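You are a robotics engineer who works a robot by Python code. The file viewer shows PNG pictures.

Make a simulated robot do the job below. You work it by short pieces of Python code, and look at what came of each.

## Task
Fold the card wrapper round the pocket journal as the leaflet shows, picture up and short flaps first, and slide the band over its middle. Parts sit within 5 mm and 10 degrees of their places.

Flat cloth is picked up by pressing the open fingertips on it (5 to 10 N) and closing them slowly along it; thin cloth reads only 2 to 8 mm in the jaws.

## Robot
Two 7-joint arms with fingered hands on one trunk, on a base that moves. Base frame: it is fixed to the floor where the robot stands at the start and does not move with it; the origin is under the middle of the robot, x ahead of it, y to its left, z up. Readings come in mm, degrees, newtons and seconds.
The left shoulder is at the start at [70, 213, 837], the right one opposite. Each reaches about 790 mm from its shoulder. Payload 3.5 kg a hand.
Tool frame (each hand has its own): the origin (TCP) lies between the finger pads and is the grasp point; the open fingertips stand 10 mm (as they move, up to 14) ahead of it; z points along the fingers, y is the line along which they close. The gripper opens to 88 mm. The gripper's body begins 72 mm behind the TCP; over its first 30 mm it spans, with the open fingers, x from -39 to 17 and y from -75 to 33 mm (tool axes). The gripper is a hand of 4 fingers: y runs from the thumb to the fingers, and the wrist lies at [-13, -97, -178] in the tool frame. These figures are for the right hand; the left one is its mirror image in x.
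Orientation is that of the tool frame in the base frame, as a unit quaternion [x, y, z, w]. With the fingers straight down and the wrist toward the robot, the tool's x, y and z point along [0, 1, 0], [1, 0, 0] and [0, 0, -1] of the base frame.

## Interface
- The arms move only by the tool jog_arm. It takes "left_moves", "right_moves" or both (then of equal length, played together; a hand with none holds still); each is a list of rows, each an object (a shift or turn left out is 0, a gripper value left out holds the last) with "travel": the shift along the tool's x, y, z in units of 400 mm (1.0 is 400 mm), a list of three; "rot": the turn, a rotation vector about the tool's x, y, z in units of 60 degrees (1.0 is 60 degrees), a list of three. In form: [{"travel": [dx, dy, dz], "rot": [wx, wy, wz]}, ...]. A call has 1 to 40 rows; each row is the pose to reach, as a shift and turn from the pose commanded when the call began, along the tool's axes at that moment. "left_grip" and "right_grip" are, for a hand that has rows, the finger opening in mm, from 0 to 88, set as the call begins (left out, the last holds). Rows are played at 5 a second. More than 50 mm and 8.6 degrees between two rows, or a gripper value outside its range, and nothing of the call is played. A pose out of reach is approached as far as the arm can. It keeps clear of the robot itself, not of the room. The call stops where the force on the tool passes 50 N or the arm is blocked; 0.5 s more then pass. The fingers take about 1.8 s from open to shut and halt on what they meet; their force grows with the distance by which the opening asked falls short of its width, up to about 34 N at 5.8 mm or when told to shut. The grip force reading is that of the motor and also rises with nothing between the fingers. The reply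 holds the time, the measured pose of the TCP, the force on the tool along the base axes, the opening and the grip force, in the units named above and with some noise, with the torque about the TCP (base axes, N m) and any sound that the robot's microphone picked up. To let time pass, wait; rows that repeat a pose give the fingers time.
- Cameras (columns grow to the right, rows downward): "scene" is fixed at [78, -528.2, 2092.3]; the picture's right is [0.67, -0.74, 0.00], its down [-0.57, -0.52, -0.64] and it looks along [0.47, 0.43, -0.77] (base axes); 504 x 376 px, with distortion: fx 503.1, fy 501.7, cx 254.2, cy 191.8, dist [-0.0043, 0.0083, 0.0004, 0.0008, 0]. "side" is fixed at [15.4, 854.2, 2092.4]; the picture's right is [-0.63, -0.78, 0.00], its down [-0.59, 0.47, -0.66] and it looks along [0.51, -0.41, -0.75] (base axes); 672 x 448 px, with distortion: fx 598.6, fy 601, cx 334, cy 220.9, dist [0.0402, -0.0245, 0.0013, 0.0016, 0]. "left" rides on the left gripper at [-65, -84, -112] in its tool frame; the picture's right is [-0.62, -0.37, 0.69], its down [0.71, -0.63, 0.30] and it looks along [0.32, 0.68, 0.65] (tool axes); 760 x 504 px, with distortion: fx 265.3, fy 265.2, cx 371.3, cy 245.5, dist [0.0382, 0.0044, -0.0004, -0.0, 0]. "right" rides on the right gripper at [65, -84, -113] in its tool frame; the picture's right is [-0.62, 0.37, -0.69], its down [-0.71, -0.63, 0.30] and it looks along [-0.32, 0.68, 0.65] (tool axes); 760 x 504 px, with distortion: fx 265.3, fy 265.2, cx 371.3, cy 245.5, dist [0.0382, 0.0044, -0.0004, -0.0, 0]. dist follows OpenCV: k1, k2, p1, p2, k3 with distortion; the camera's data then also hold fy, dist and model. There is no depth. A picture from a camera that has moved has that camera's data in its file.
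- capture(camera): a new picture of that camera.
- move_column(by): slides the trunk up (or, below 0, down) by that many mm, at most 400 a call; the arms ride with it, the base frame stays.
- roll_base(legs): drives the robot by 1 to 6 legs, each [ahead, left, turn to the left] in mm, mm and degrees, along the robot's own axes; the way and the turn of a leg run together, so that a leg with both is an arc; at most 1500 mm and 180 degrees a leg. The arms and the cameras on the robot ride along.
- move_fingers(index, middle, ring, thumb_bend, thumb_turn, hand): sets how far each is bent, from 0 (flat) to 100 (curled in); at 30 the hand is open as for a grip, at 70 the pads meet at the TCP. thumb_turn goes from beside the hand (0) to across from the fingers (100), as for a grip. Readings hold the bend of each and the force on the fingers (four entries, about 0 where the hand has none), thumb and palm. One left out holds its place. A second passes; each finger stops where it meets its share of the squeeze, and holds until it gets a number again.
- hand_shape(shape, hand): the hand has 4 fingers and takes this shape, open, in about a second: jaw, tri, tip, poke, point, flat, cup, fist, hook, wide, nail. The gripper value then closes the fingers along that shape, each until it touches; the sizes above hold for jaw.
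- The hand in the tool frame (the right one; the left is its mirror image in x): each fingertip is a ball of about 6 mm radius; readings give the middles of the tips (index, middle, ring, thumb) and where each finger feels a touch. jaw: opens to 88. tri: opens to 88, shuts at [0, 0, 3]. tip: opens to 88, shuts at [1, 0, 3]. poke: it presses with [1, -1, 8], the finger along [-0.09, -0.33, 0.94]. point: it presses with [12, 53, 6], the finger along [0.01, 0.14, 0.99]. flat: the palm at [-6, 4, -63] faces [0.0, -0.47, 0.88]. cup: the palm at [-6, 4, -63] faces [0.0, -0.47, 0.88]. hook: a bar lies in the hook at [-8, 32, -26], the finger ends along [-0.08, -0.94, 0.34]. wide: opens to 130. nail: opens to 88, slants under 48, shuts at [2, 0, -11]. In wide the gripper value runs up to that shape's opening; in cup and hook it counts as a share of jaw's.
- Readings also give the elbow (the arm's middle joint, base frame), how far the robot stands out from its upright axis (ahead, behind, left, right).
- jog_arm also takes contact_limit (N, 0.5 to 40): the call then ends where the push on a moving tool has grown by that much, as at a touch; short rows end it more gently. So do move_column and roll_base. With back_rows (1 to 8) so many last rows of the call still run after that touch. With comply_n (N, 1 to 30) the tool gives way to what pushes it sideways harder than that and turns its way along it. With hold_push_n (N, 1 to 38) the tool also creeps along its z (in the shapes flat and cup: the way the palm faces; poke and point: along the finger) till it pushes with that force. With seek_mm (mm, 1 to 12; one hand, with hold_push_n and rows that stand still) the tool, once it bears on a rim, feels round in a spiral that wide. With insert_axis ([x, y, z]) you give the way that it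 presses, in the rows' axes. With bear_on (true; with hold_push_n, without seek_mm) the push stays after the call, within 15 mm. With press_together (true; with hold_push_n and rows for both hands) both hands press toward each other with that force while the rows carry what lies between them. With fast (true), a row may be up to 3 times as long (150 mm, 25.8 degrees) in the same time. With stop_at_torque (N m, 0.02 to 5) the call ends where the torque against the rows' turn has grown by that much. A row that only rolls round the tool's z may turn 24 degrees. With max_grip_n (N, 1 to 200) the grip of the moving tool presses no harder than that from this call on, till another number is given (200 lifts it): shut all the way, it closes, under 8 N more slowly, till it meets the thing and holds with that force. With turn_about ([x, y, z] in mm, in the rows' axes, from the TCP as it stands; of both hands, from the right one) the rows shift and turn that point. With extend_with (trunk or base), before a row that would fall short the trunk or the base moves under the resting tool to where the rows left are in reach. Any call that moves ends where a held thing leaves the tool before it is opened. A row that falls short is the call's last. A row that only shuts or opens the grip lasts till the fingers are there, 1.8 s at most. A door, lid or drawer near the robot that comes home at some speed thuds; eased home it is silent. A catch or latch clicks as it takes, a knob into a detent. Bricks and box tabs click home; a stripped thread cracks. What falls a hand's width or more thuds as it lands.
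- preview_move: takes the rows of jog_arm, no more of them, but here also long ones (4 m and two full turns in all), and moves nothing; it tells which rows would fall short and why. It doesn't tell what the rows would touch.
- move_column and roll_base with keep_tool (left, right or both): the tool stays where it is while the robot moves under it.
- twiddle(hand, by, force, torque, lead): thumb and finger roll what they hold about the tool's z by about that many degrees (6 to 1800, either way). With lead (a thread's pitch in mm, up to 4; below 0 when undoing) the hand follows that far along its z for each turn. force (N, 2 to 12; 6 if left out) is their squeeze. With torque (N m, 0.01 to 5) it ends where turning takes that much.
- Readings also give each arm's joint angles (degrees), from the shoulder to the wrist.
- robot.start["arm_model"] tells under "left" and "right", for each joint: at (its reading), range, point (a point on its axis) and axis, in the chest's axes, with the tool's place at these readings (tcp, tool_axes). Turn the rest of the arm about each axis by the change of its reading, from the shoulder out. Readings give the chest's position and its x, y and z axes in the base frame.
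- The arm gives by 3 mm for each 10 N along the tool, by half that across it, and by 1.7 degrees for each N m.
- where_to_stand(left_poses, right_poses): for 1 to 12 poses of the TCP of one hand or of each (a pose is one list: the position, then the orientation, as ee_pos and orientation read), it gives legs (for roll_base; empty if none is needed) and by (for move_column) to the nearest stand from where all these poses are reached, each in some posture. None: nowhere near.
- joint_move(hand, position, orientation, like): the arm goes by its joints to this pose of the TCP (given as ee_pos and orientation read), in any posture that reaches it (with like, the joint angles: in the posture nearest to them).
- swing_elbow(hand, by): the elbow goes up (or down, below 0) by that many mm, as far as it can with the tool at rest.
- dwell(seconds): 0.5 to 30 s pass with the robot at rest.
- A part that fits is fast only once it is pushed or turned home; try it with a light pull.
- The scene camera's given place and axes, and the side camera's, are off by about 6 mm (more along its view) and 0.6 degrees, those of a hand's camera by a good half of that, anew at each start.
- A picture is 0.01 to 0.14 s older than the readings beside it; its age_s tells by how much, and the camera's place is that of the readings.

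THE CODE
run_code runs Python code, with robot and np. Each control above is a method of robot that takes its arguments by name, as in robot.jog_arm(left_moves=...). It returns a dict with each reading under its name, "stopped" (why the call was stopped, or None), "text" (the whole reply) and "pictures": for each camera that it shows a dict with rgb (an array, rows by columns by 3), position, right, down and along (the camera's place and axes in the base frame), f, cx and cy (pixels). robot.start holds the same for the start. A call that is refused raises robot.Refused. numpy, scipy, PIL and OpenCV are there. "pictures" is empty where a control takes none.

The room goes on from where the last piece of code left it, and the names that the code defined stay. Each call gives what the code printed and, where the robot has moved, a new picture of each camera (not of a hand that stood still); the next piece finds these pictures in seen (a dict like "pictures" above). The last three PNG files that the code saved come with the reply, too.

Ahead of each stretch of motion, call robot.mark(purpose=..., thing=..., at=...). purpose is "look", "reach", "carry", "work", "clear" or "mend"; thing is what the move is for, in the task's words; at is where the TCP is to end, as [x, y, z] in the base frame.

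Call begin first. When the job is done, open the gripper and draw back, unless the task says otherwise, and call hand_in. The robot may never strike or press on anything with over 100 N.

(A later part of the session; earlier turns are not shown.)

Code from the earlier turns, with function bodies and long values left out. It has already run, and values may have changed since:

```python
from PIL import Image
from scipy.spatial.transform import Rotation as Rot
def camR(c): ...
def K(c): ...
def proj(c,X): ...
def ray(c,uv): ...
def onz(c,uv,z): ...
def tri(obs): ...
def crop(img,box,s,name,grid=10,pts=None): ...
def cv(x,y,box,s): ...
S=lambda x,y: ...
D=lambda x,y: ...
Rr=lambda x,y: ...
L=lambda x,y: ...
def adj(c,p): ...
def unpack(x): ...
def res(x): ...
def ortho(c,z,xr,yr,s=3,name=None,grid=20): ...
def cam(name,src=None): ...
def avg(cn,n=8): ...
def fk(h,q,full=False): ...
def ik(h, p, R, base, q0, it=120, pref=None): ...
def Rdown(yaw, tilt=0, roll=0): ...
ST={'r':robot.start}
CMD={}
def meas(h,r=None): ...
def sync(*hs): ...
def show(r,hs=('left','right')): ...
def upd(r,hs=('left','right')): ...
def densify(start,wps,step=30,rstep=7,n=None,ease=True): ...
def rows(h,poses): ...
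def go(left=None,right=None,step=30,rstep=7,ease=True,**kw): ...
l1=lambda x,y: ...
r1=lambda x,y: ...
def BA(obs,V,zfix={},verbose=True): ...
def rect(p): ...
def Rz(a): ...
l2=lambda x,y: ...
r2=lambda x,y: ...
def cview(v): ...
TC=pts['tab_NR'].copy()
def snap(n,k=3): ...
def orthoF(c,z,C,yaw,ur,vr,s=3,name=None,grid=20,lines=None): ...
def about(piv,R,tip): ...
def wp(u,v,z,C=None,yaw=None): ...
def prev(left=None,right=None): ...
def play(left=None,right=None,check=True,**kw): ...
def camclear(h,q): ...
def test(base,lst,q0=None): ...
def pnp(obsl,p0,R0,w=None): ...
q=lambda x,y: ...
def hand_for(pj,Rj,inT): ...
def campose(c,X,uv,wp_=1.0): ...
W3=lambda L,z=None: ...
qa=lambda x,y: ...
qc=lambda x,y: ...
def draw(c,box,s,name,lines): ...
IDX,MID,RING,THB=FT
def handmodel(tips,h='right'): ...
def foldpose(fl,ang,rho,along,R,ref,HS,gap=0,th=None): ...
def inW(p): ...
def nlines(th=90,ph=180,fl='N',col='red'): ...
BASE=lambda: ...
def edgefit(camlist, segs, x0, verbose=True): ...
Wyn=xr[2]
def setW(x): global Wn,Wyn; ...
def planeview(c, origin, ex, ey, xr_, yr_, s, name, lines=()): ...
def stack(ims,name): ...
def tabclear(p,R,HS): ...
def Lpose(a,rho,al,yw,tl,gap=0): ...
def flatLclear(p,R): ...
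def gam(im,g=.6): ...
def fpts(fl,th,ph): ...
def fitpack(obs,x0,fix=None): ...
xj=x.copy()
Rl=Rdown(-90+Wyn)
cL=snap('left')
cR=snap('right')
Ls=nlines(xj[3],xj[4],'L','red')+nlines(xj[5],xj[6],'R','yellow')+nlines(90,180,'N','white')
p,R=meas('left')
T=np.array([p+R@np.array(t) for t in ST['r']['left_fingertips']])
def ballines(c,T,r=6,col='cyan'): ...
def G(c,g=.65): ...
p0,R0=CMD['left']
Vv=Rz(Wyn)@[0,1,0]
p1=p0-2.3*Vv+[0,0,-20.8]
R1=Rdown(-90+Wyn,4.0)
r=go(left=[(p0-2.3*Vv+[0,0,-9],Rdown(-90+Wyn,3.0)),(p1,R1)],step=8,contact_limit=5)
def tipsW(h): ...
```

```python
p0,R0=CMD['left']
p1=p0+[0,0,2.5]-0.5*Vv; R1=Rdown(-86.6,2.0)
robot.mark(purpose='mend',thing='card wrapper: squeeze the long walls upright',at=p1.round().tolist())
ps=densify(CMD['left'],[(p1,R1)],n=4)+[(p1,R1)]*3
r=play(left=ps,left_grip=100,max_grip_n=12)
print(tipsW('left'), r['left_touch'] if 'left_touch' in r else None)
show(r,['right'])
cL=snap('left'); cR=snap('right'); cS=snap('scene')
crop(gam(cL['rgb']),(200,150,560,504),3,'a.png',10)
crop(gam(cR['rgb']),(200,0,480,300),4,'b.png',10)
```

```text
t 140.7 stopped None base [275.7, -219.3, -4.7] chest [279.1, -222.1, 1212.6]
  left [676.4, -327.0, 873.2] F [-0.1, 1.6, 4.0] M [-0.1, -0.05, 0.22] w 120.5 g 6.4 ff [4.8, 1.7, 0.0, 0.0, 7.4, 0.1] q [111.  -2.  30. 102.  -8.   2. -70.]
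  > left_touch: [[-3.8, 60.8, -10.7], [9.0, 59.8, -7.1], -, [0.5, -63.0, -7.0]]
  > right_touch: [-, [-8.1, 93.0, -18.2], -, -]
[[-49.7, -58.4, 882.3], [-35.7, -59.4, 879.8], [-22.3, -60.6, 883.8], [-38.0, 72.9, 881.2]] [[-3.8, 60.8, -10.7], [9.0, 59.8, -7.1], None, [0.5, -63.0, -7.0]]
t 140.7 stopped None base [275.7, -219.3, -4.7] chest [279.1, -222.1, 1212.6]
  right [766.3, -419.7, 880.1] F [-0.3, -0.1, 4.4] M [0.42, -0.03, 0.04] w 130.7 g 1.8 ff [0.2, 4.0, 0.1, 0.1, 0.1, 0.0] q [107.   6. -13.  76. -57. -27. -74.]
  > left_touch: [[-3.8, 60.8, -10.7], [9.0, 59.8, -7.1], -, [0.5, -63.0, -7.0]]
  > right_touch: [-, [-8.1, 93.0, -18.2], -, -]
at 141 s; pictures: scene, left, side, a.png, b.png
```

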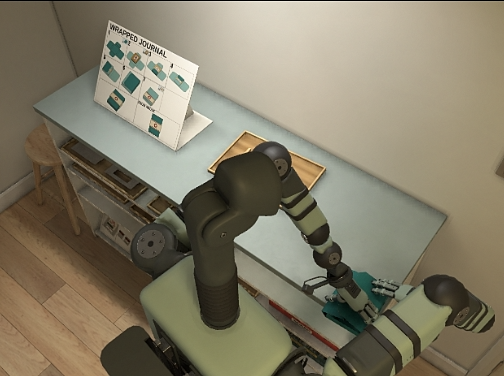

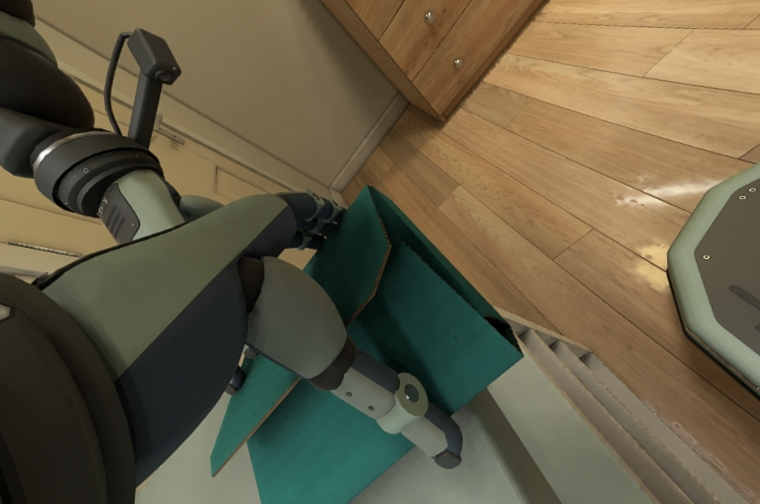

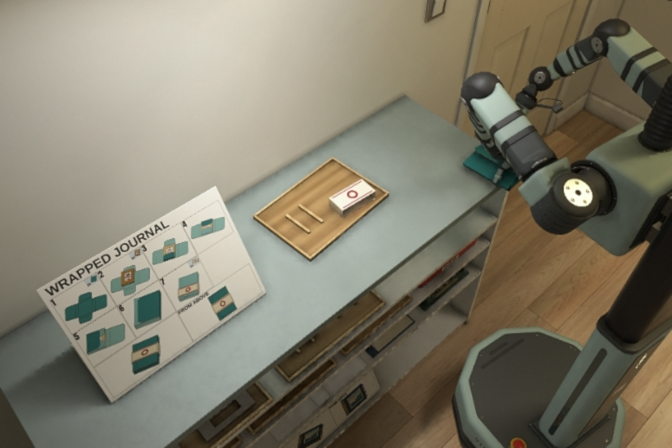

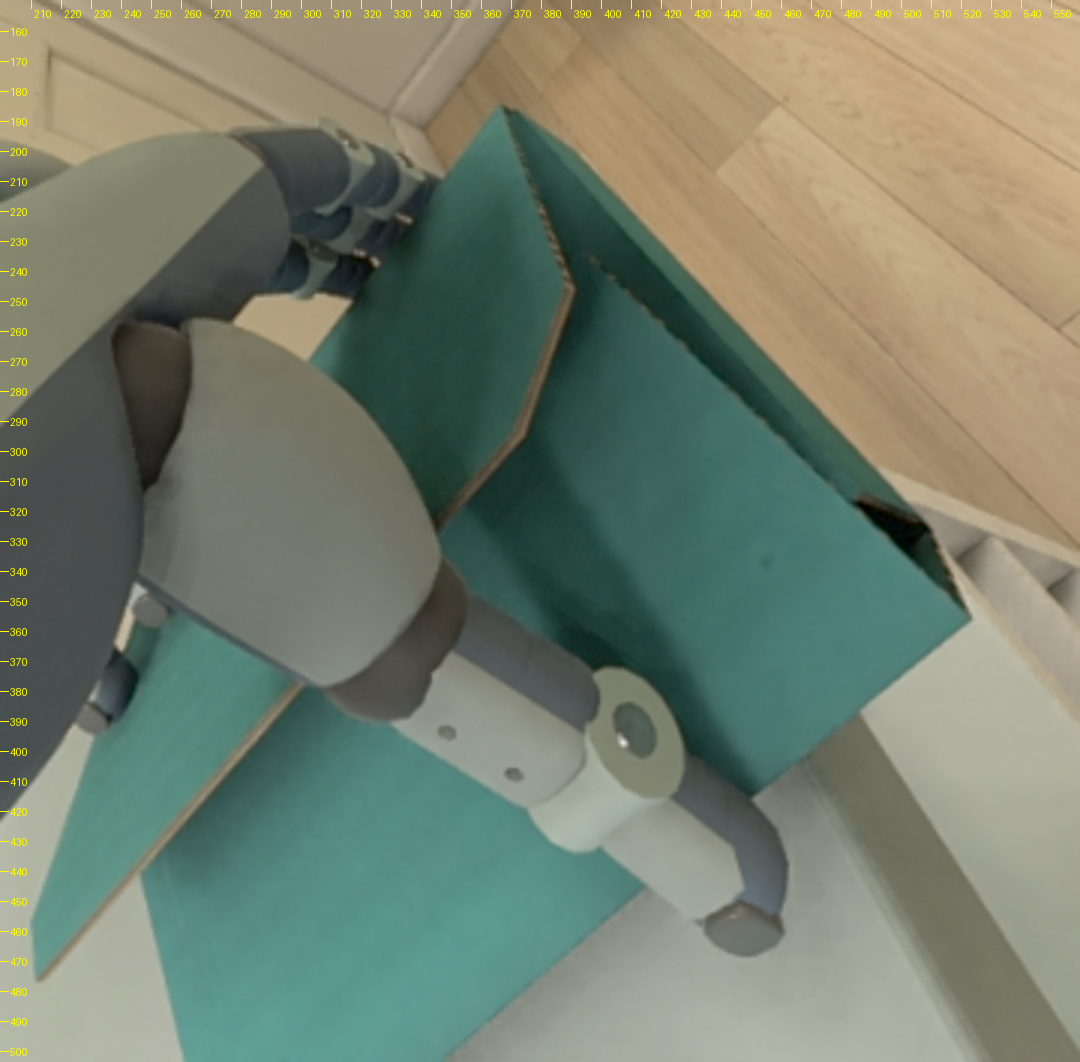

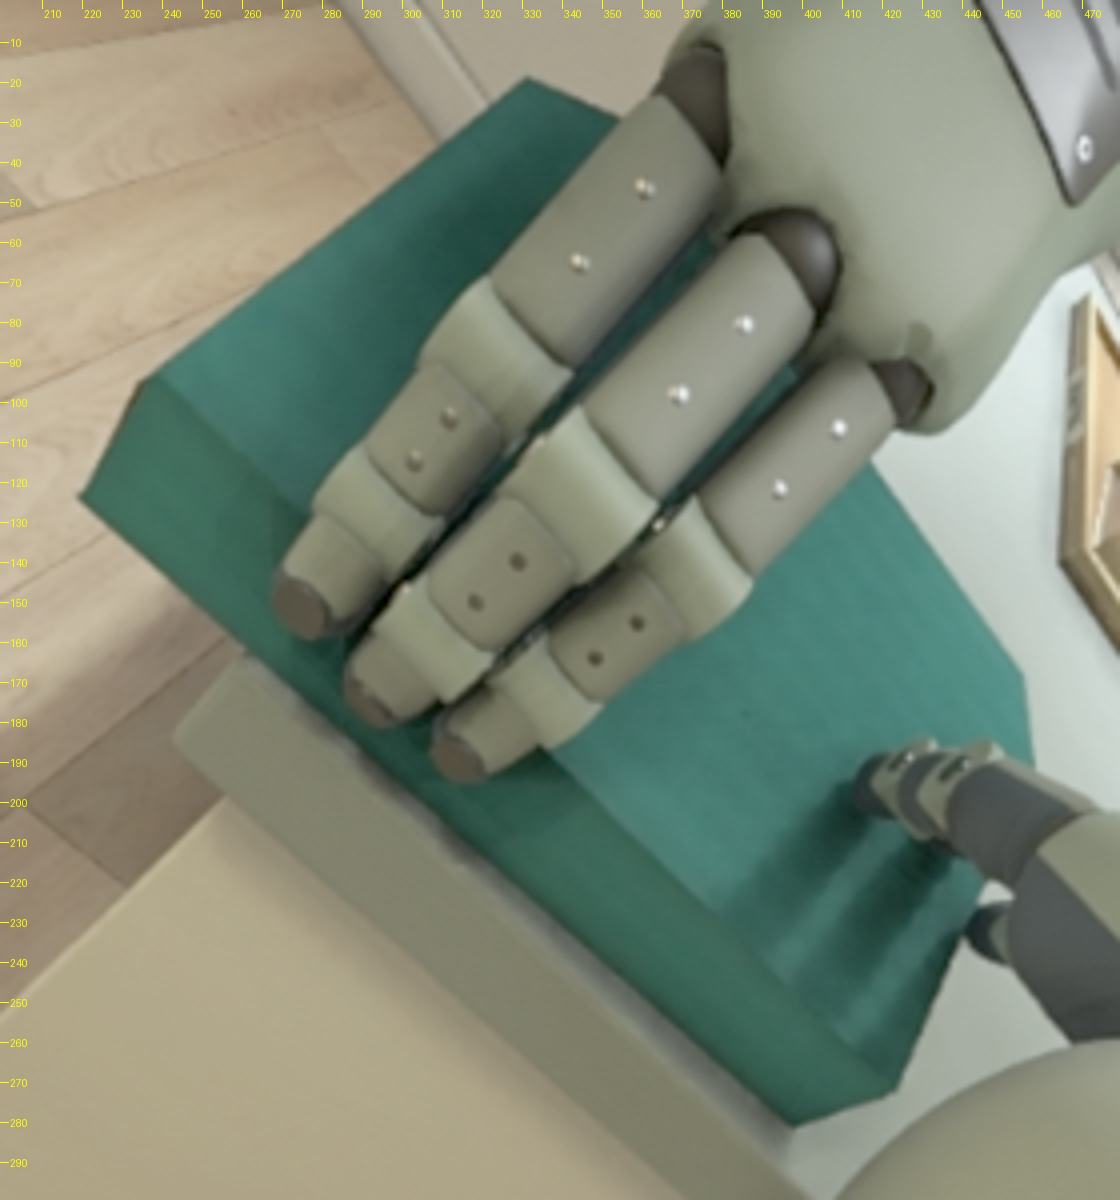

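```python
p0,R0=CMD['left']; q0,Q0=CMD['right']
p1=p0+[0,0,4.0]; R1=Rdown(-86.6,0.2)
robot.mark(purpose='mend',thing='card wrapper: squeeze the long walls upright',at=p1.round().tolist())
ps=densify(CMD['left'],[(p1,R1)],n=5)+[(p1,R1)]*3
qs=densify(CMD['right'],[(q0+[0,0,3.5],Q0)],n=2)+[(q0+[0,0,3.5],Q0)]*6
r=play(left=ps,right=qs)
print(tipsW('left'),tipsW('right'))
cL=snap('left'); cR=snap('right'); cS=snap('scene')
crop(gam(cL['rgb']),(200,150,560,504),3,'a.png',10)
crop(gam(cR['rgb']),(200,0,480,300),4,'b.png',10)
```

```text
t 142.8 stopped None base [275.7, -219.4, -4.7] chest [280.8, -221.8, 1213.1]
  left [678.6, -329.5, 877.7] F [0.0, -3.3, 4.2] M [-0.05, -0.02, -0.08] w 108.3 g 11.9 ff [6.6, 3.3, 0.0, 0.0, 7.1, 0.1] q [112.  -4.  31. 102.  -7.   1. -68.]
  right [766.4, -421.3, 881.9] F [0.9, 0.4, 1.2] M [0.05, -0.03, 0.02] w 130.7 g 0.3 ff [0.1, 0.7, 0.0, 0.0, 0.0, 0.0] q [108.   6. -14.  76. -57. -27. -74.]
  > left_touch: [[-4.8, 54.0, -6.4], [9.3, 54.0, -1.7], -, [1.3, -54.5, -4.3]]
  > right_touch: [-, [-9.3, 91.0, -13.2], -, -]
[[-48.9, -54.0, 880.1], [-35.6, -54.5, 878.9], [-21.0, -59.3, 883.1], [-36.2, 62.5, 882.2]] [[38.9, -17.2, 904.6], [59.5, -11.4, 901.0], [75.2, -22.6, 903.5], [23.8, -161.8, 886.1]]
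at 143 s; pictures: scene, left, side, a.png, b.png
```

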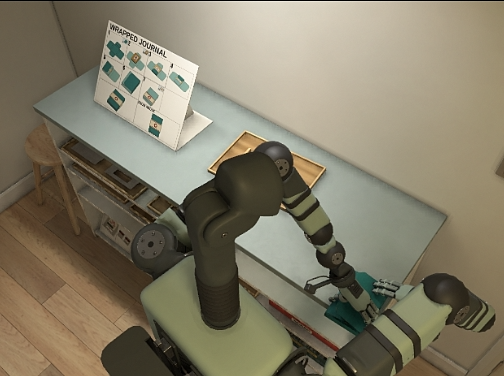

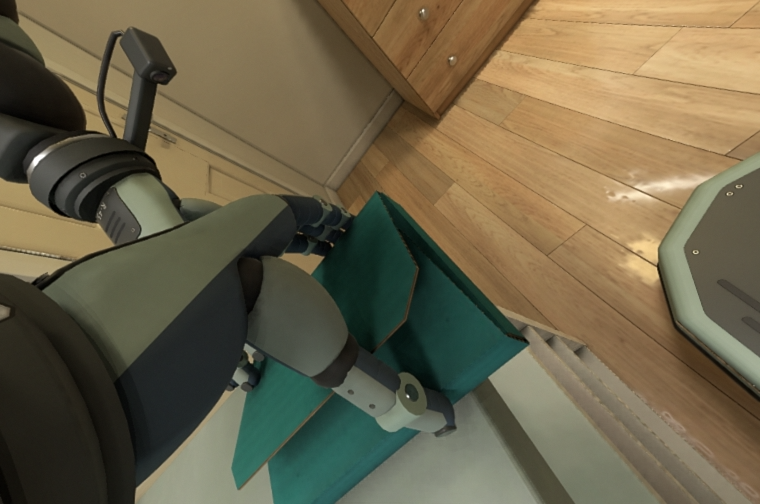

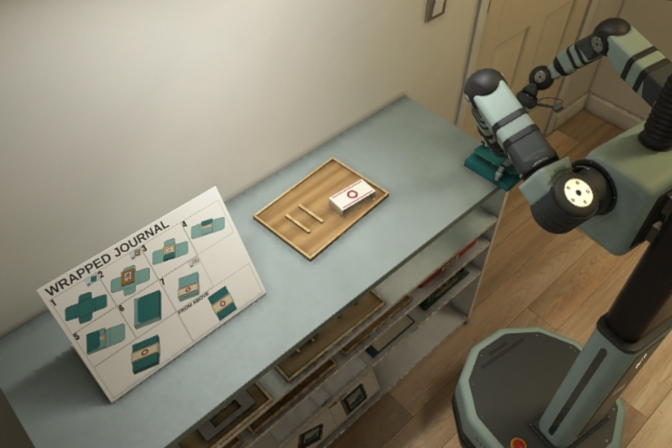

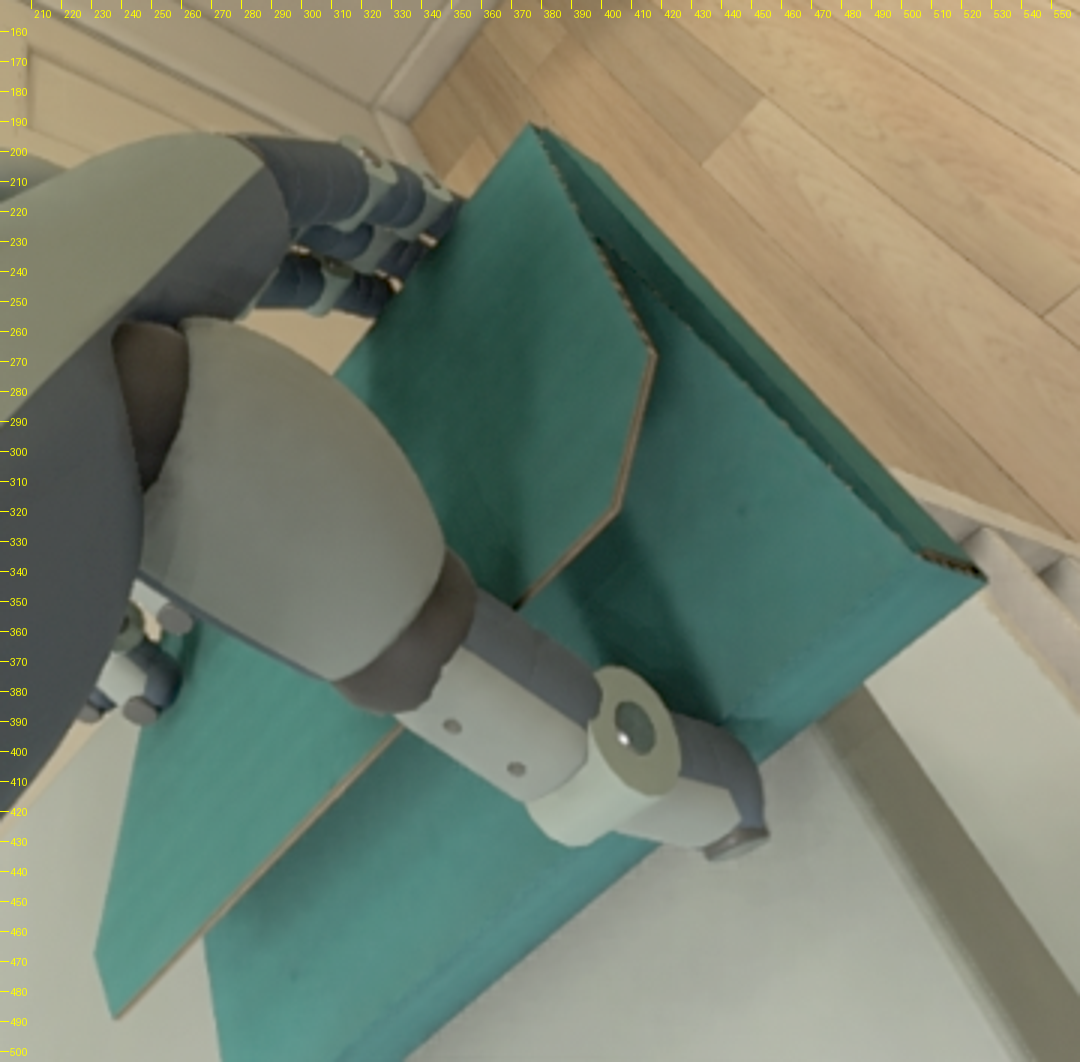

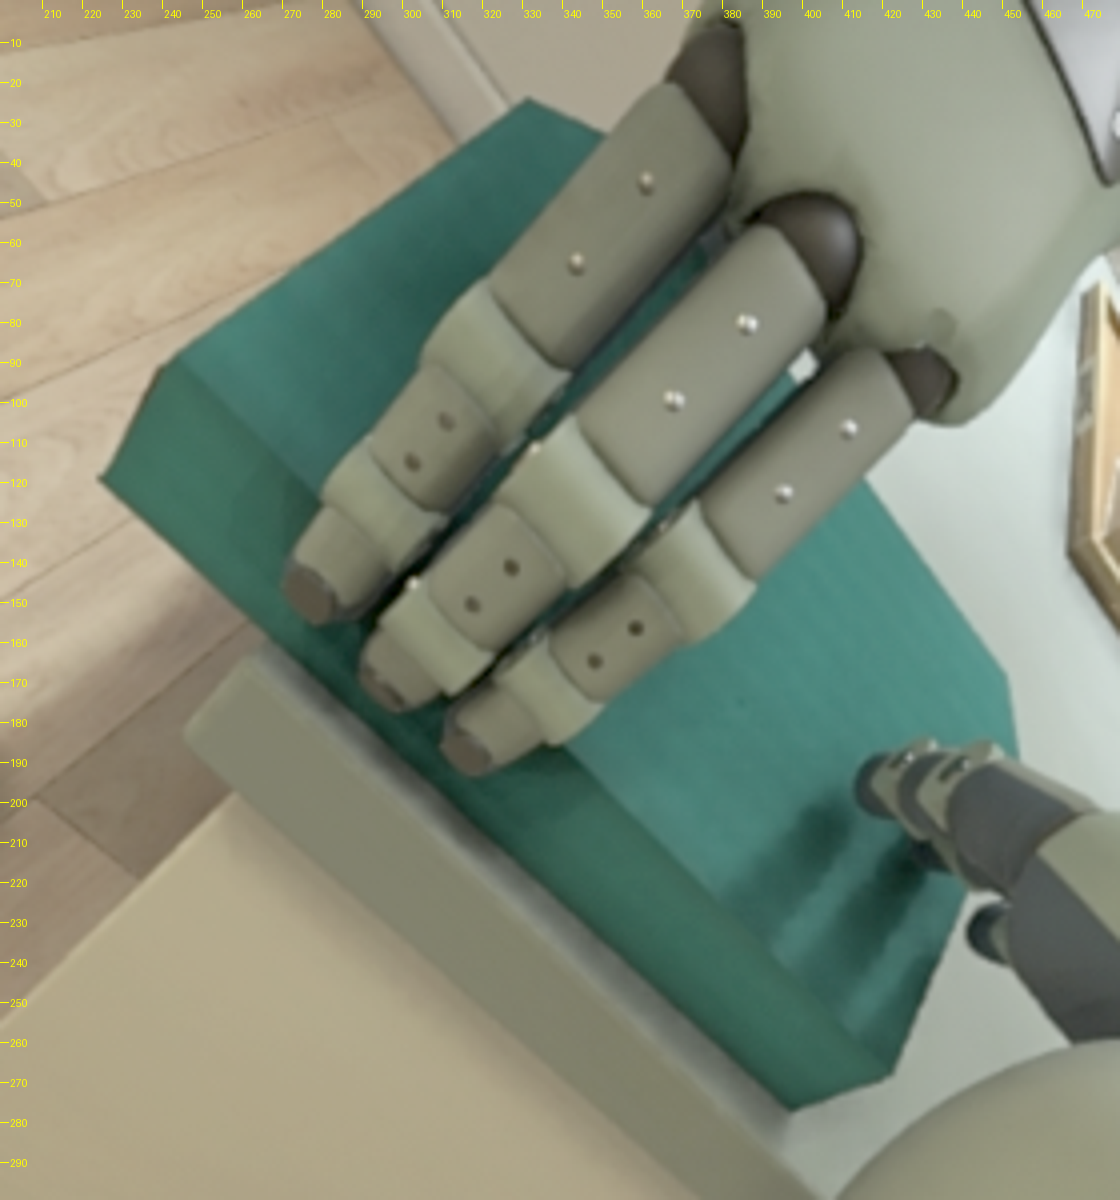

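```python
bl=(200,150);br=(200,0)
obs=[(cL,'L','tn',cv(918,552,bl,3)),(cL,'L','bn',cv(988,578,bl,3)),(cL,'L','cn',cv(595,240,bl,3)),
(cL,'R','cn',cv(657,352,bl,3)),(cL,'R','tn',cv(530,125,bl,3)),(cL,'R','en',cv(618,512,bl,3)),(cL,'R','ef',cv(115,1018,bl,3)),(cL,'R','cf',cv(95,955,bl,3)),
(cR,'R','bn',cv(100,480,br,4)),(cR,'R','tn',cv(175,357,br,4)),(cR,'R','bf',cv(792,1110,br,4)),(cR,'R','tf',cv(893,1075,br,4)),(cR,'R','cn',cv(528,98,br,4)),(cR,'R','ef',cv(1007,678,br,4))]
x=fitpack(obs,[718,-326,4,90,175,90,165]); xa=fitpack(obs[:8],x); xb=fitpack(obs[8:],x)
setW(x[:3])
Ls=nlines(x[3],x[4],'L','red')+nlines(x[5],x[6],'R','yellow')+nlines(90,180,'N','white')+nlines(90,180,'F','white')
draw(G(cL),(200,150,560,504),3,'a.png',Ls); draw(G(cR),(200,0,480,300),4,'b.png',Ls); draw(G(cS),(310,260,400,345),12,'c.png',Ls)
print(tipsW('left'),tipsW('right'),inW(TC))
```

```text
[ 718.1 -325.5    5.8   94.2  172.6   93.5  164.8]
[[0.2, 0.1], [-0.1, -0.1], [0.5, -2.1], [-0.5, 0.4], [0.4, -1.8], [-0.2, -1.2], [0.4, 1.1], [0.6, 0.2], [0.5, -0.7], [0.3, -1.7], [1.5, 1.5], [1.6, 1.2], [0.2, 0.3], [0.7, 0.5]]
[ 718.2 -325.5    5.7   94.3  172.7   93.4  164.8]
[[-0.1, 0.4], [-0.3, 0.3], [0.5, -2.0], [-0.6, 0.7], [0.4, -1.7], [-0.3, -0.8], [0.3, 1.0], [0.5, -0.0]]
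[ 717.8 -325.3    6.3   94.2  172.6   93.4  164.9]
[[0.2, -0.1], [-0.0, -1.1], [1.9, 0.8], [1.8, 0.5], [-0.8, -0.1], [0.2, -0.3]]
[[-47.3, -57.4, 880.1], [-34.0, -57.6, 878.9], [-19.4, -62.1, 883.1], [-37.2, 59.4, 882.2]] [[39.7, -18.7, 904.6], [60.1, -12.5, 901.0], [76.1, -23.3, 903.5], [27.7, -163.6, 886.1]] [-48.  -56.6 861.7]
at 143 s; pictures: a.png, b.png, c.png
```

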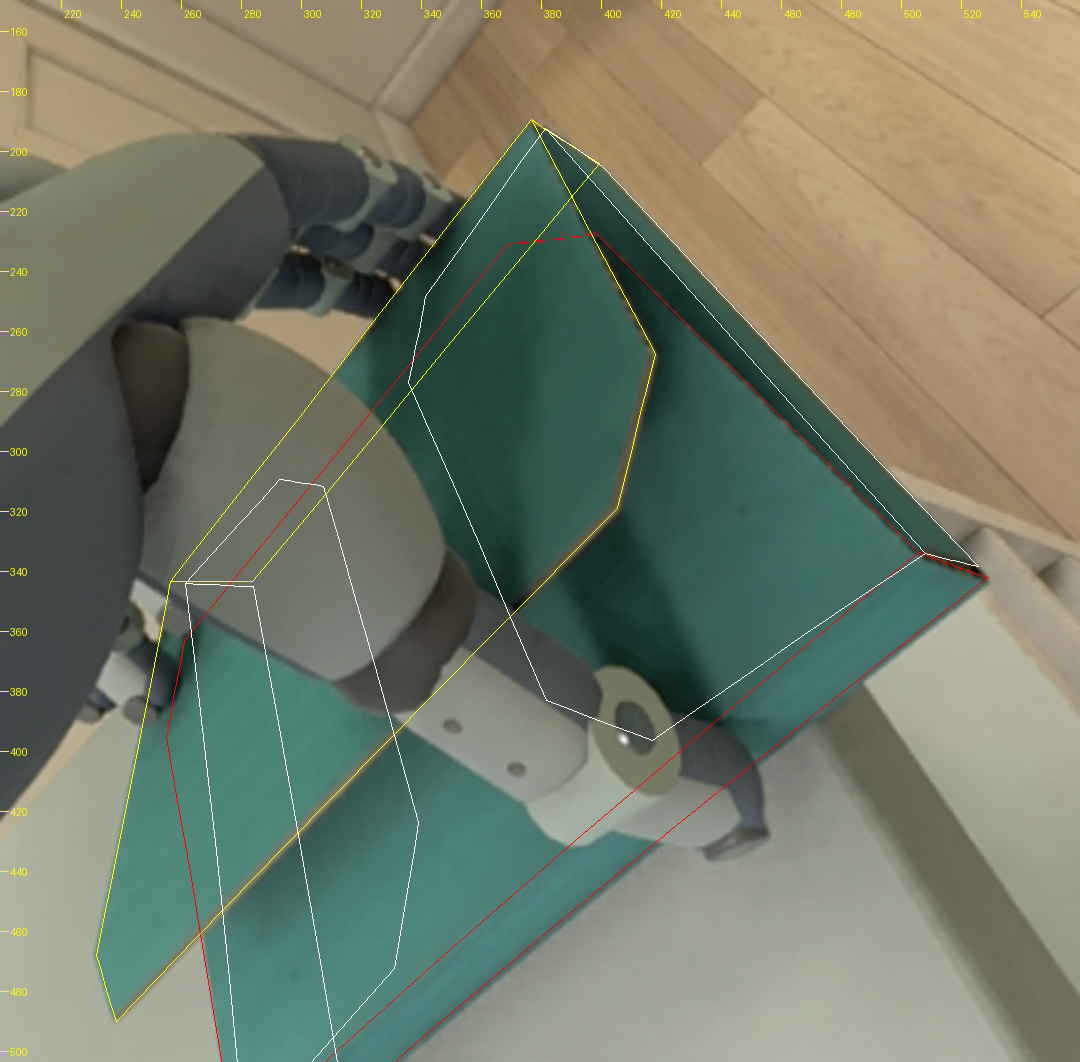

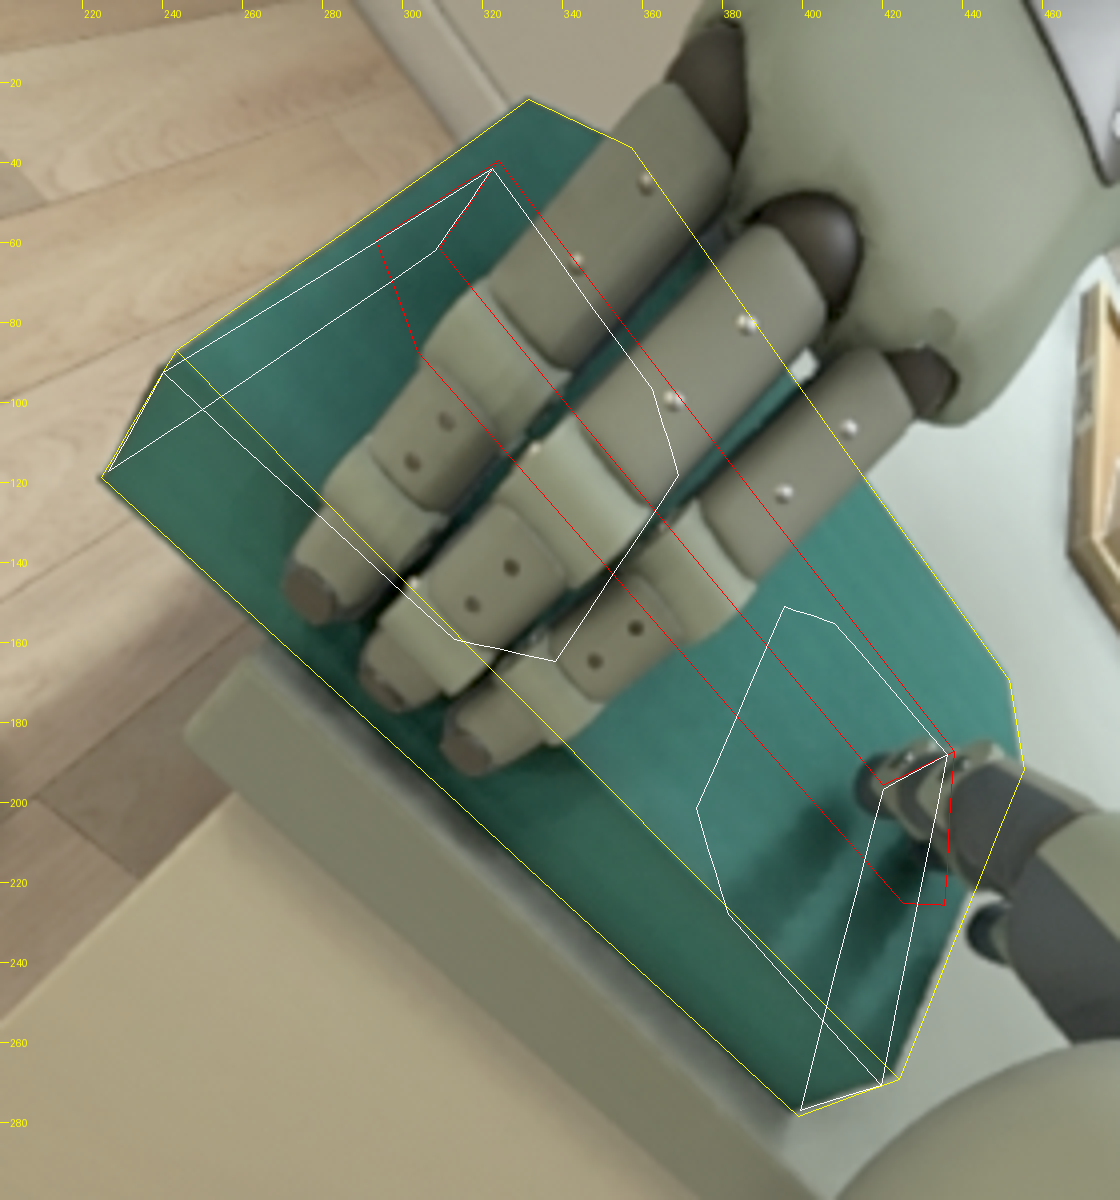

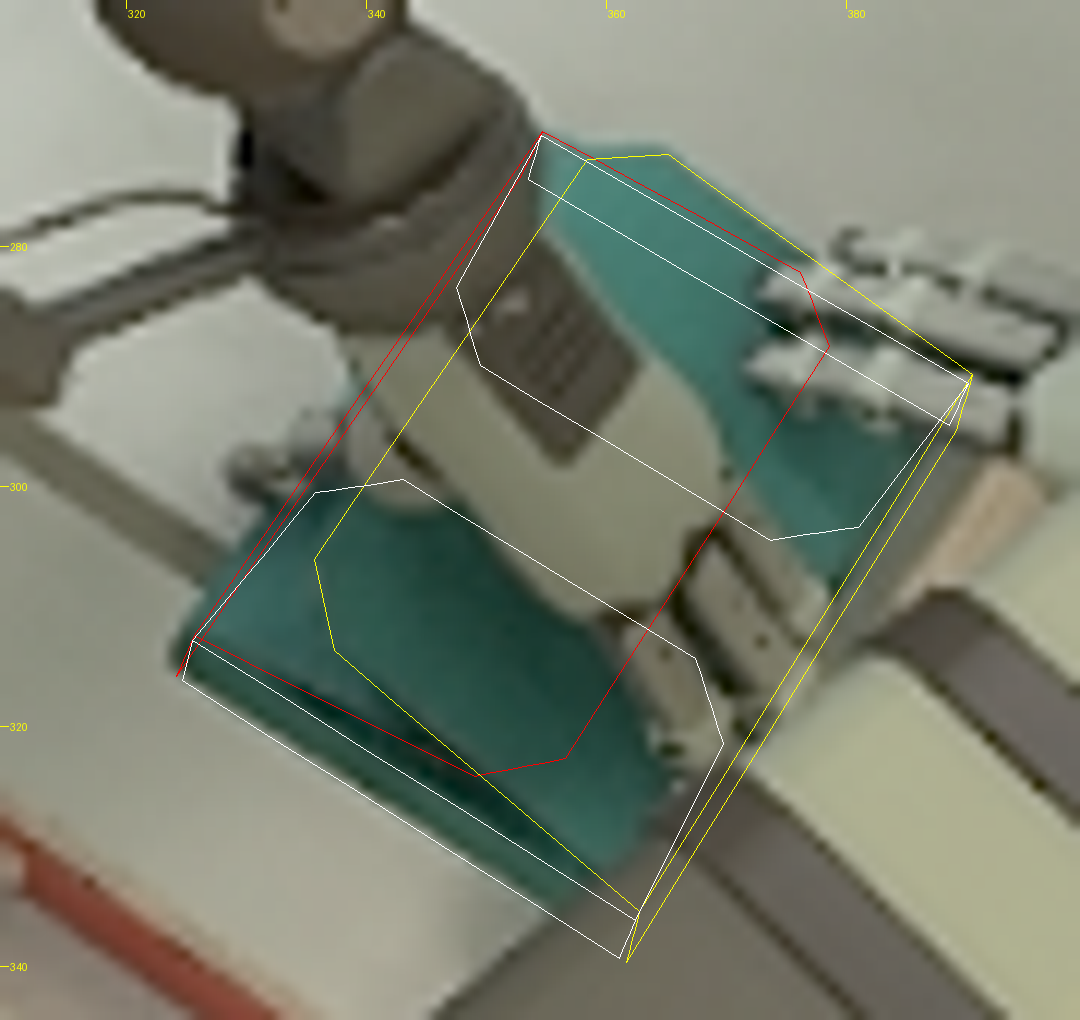

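```python
q0,Q0=CMD['right']; t0=q0+Q0@MID; print(inW(t0).round(1))
Q1=Rdown(102)
a=about(wp(61,-5,898),Rdown(98),MID); b=about(wp(61,-2,891),Q1,MID); c=about(wp(61,-2,882),Q1,MID)
robot.mark(purpose='work',thing='card wrapper: right long flap',at=c[0].round().tolist())
r=go(right=[a,b,c],step=6,rstep=4,contact_limit=6.5)
print(tipsW('left'),tipsW('right')); show(r,['left'])
cL=snap('left'); cR=snap('right'); cS=snap('scene')
Ls=nlines(94,180,'L','red')+nlines(93.5,180.5,'R','yellow')+nlines(90,180,'N','white')
draw(G(cL),(200,150,560,504),3,'a.png',Ls); draw(G(cR),(200,0,480,300),4,'b.png',Ls)
```

```text
[ 59.8 -10.6 903.4]
t 145.0 stopped stopped in row 8 (right hand): the force on the tool changed by as much as was asked; the commanded pose now lies on the row's line, as far along as the tool got base [275.7, -219.3, -4.7] chest [280.9, -221.5, 1213.0]
  right [789.7, -414.6, 871.9] F [0.6, -1.2, 2.7] M [0.24, 0.04, -0.04] w 130.8 g 0.7 ff [0.0, 2.5, 0.0, 0.0, 0.0, 0.1] q [ 98.   7.  -8.  55. -60. -43. -73.]
  > left_touch: [[-3.9, 53.0, -6.1], [8.4, 53.1, -1.6], [22.9, 52.3, -3.3], [-0.1, -56.0, -2.8]]
  > right_touch: [-, [-8.7, 90.6, -14.1], -, -]
[[-47.7, -57.4, 880.3], [-32.1, -58.1, 878.8], [-19.5, -57.4, 881.4], [-36.6, 59.2, 882.9]] [[44.0, -16.0, 892.9], [61.9, -4.2, 890.0], [80.5, -11.7, 891.5], [67.1, -159.9, 877.5]]
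t 145.0 stopped stopped in row 8 (right hand): the force on the tool changed by as much as was asked; the commanded pose now lies on the row's line, as far along as the tool got base [275.7, -219.3, -4.7] chest [280.9, -221.5, 1213.0]
  left [678.7, -329.6, 878.2] F [1.3, -1.0, 2.9] M [-0.09, -0.02, -0.06] w 105.8 g 12.1 ff [6.6, 3.0, 1.8, 0.1, 10.4, 0.0] q [113.  -4.  31. 102.  -7.   0. -68.]
  > left_touch: [[-3.9, 53.0, -6.1], [8.4, 53.1, -1.6], [22.9, 52.3, -3.3], [-0.1, -56.0, -2.8]]
  > right_touch: [-, [-8.7, 90.6, -14.1], -, -]
at 145 s; pictures: scene, right, side, a.png, b.png
```

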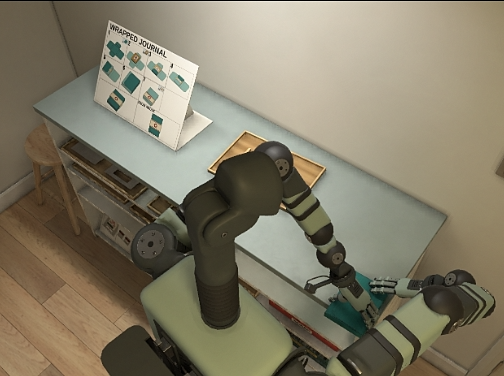

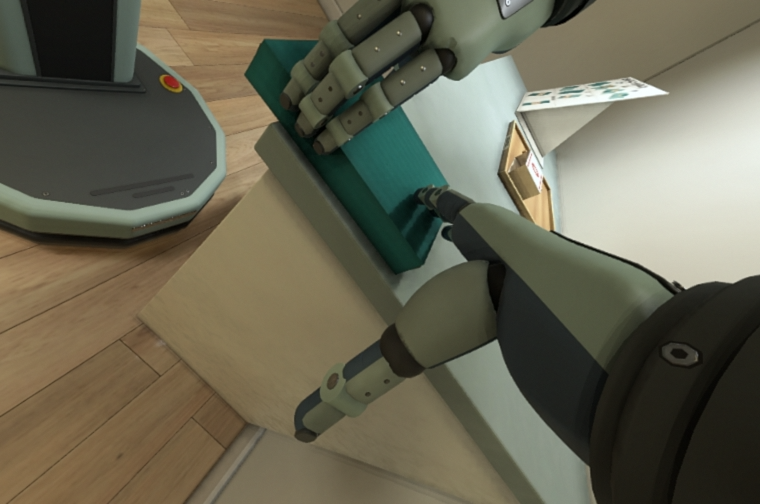

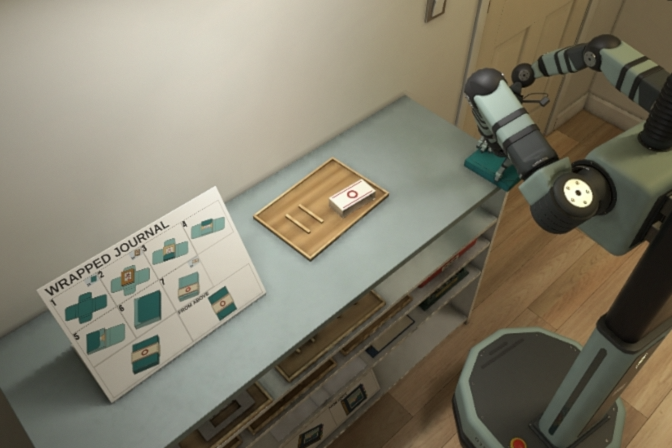

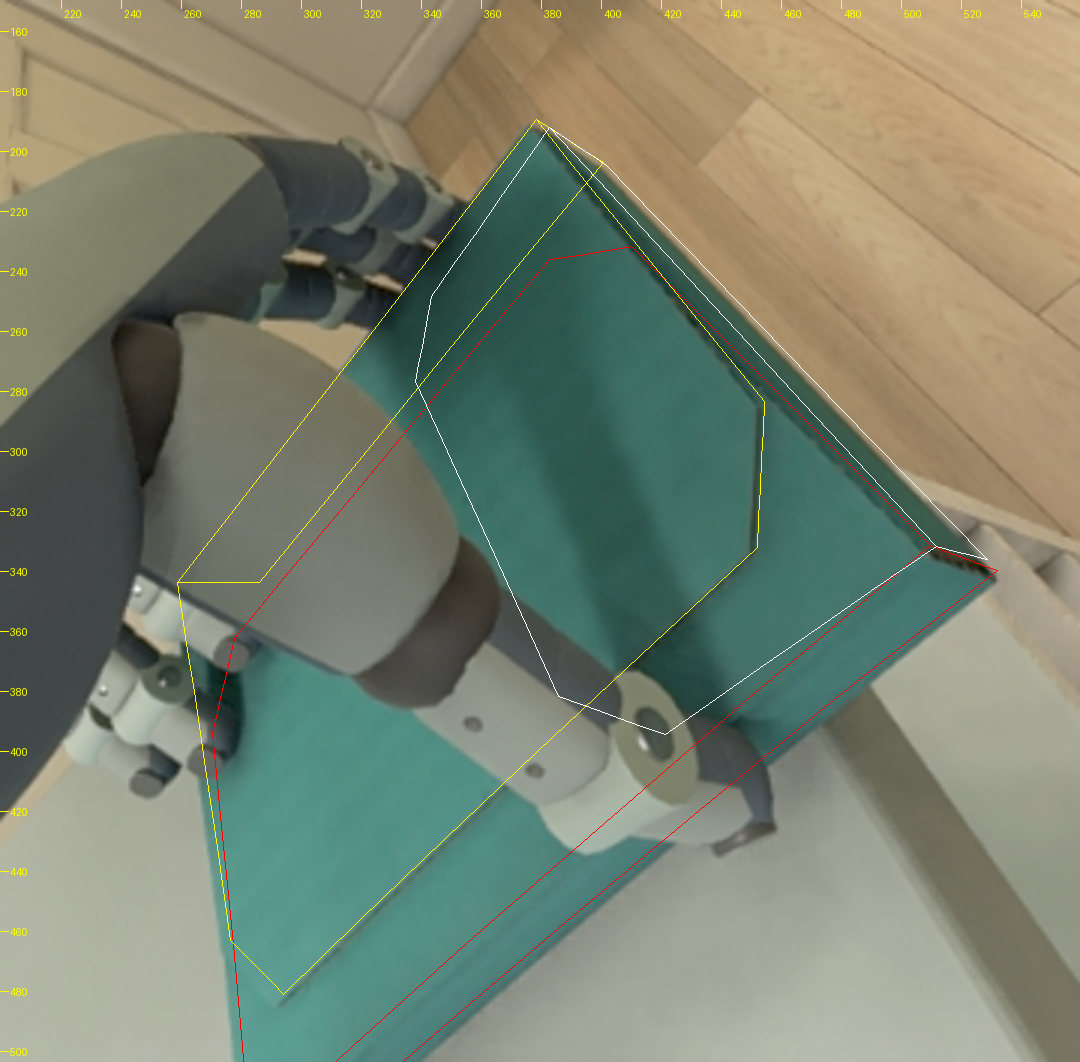

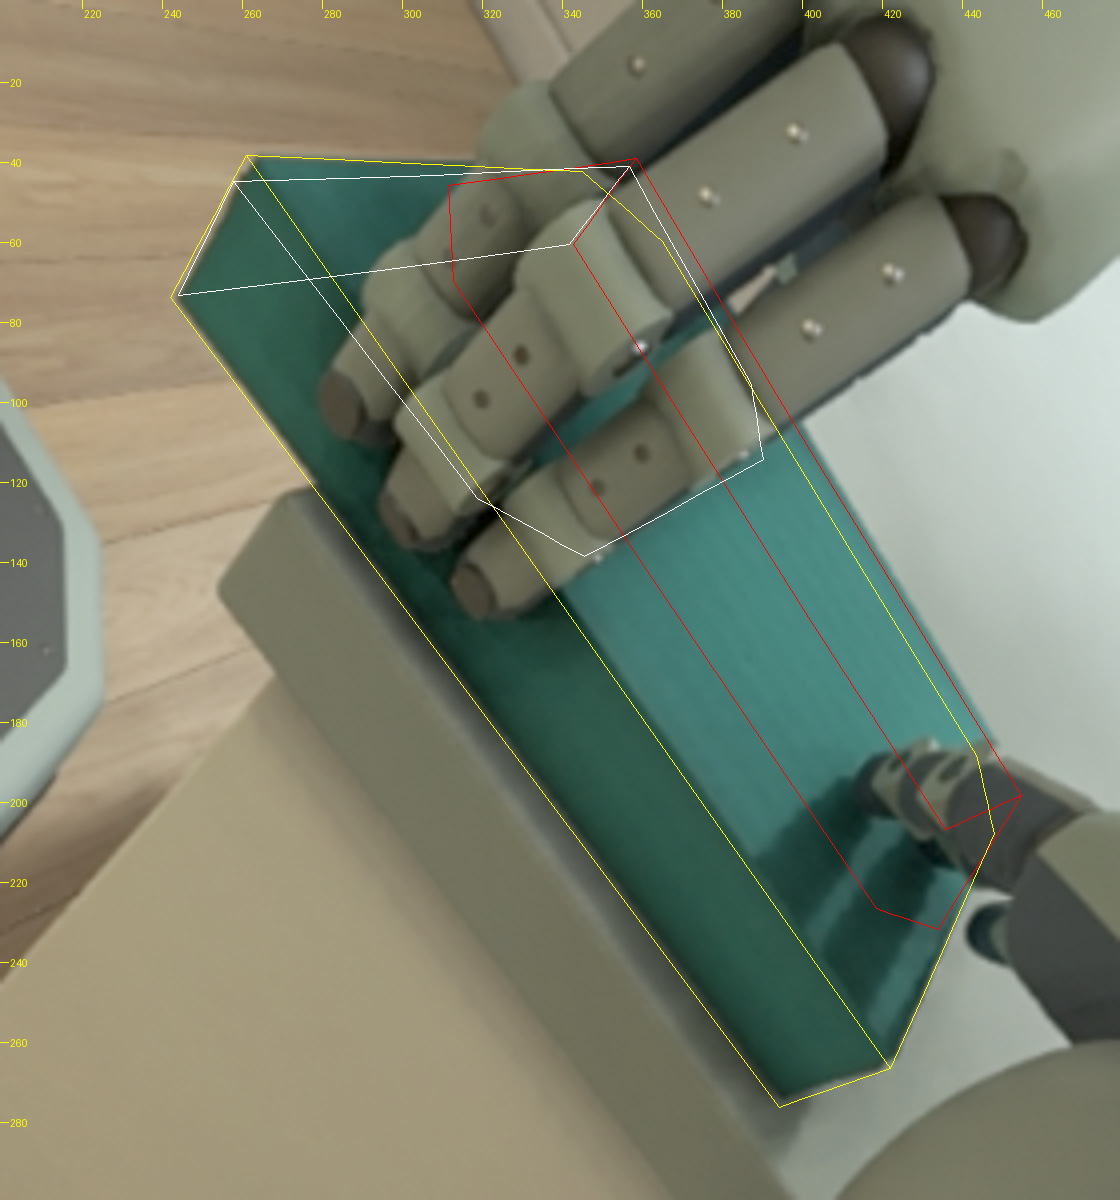

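```python
q0,Q0=CMD['right']
robot.mark(purpose='work',thing='card wrapper: hold the long flaps flat',at=(q0+[0,0,-4.5]).round().tolist())
r=play(right=[(q0+[0,0,-2],Q0),(q0+[0,0,-4.5],Q0),(q0+[0,0,-4.5],Q0),(q0+[0,0,-4.5],Q0)])
print(tipsW('right')); show(r,['left'])
```

```text
t 146.0 stopped None base [275.7, -219.4, -4.7] chest [280.6, -221.9, 1213.1]
  right [788.6, -413.7, 868.5] F [-0.1, -2.3, 5.5] M [0.57, 0.12, -0.04] w 131.7 g 2.7 ff [1.2, 4.7, 0.0, 0.0, 0.1, 0.0] q [ 98.   7.  -7.  55. -60. -43. -73.]
  > left_touch: [[-5.0, 53.4, -6.1], [9.7, 53.4, -0.7], [22.7, 51.8, -3.6], [0.1, -56.3, -2.9]]
  > right_touch: [[9.4, 81.2, -16.6], [-9.8, 91.7, -17.3], -, -]
[[43.0, -15.2, 890.1], [60.8, -2.9, 889.3], [79.4, -10.9, 888.8], [66.1, -158.9, 873.6]]
t 146.0 stopped None base [275.7, -219.4, -4.7] chest [280.6, -221.9, 1213.1]
  left [676.7, -328.4, 878.8] F [-0.2, -1.9, 2.7] M [-0.12, 0.02, -0.06] w 104.1 g 11.3 ff [6.3, 3.2, 3.4, 0.0, 10.1, 0.0] q [113.  -4.  31. 102.  -7.   0. -68.]
  > left_touch: [[-5.0, 53.4, -6.1], [9.7, 53.4, -0.7], [22.7, 51.8, -3.6], [0.1, -56.3, -2.9]]
  > right_touch: [[9.4, 81.2, -16.6], [-9.8, 91.7, -17.3], -, -]
at 146 s; pictures: scene, side
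```

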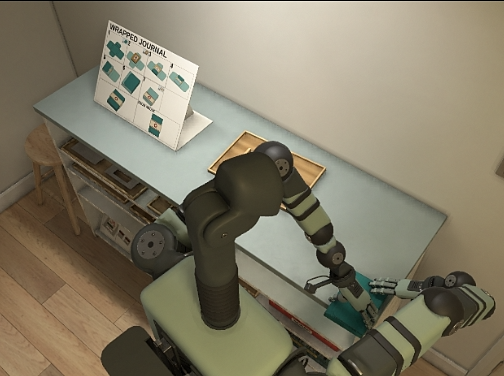

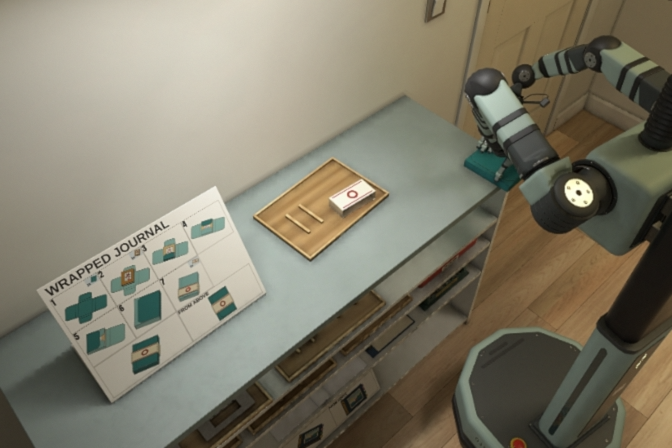

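```python
q0,Q0=CMD['right']; p0,R0=CMD['left']
robot.mark(purpose='clear',thing='card wrapper',at=(p0+[0,0,35]).round().tolist())
r=play(right=[(q0+[0,0,-2.5],Q0)]*2)
ps=[(p0,R0)]*3+densify((p0,R0),[(p0+[0,0,35],R0)],step=15)
r=play(left=ps,left_grip=130)
show(r,['right']); print(tipsW('right'))
cL=snap('left'); cR=snap('right'); cS=snap('scene')
Ls=nlines(90,180,'L','red')+nlines(90,180.5,'R','yellow')+nlines(90,180,'N','white')
draw(G(cL),(200,150,580,504),3,'a.png',Ls); draw(G(cR),(200,0,480,300),4,'b.png',Ls); draw(G(cS),(310,260,400,345),12,'c.png',Ls)
```

```text
t 146.6 stopped None base [275.7, -219.4, -4.7] chest [280.3, -222.1, 1213.1]
  right [789.2, -414.3, 867.3] F [0.7, -2.2, 8.2] M [0.73, 0.12, -0.03] w 132.3 g 4.3 ff [1.8, 5.9, 0.1, 0.0, 0.0, 0.0] q [ 97.   7.  -7.  54. -60. -44. -73.]
  > left_touch: [[-5.2, 52.3, -5.8], [9.1, 53.3, -0.4], [23.3, 52.1, -2.8], [-0.1, -55.8, -3.5]]
  > right_touch: [[9.5, 82.6, -16.9], [-9.2, 91.5, -17.1], -, -]
t 149.4 stopped None base [275.7, -219.4, -4.7] chest [280.5, -221.7, 1213.1]
  left [678.8, -329.1, 913.3] F [-0.1, -0.7, -0.2] M [0.03, 0.0, 0.01] w 129.9 g 0.0 ff [0.1, 0.0, 0.0, 0.0, 0.1, 0.0] q [118.  -3.  33. 105.  -6.  -2. -66.]
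  > right_touch: [[10.0, 82.4, -17.3], [-9.6, 91.6, -17.2], -, -]
t 149.4 stopped None base [275.7, -219.4, -4.7] chest [280.5, -221.7, 1213.1]
  right [789.2, -414.0, 867.2] F [0.6, -2.0, 7.0] M [0.74, 0.1, -0.04] w 132.3 g 3.7 ff [1.8, 5.8, 0.0, 0.0, 0.0, 0.0] q [ 97.   8.  -7.  54. -60. -44. -73.]
  > right_touch: [[10.0, 82.4, -17.3], [-9.6, 91.6, -17.2], -, -]
[[42.8, -15.7, 889.5], [60.5, -1.7, 888.3], [80.0, -11.3, 887.9], [66.7, -159.3, 872.0]]
at 149 s; pictures: scene, left, side, a.png, b.png, c.png
```

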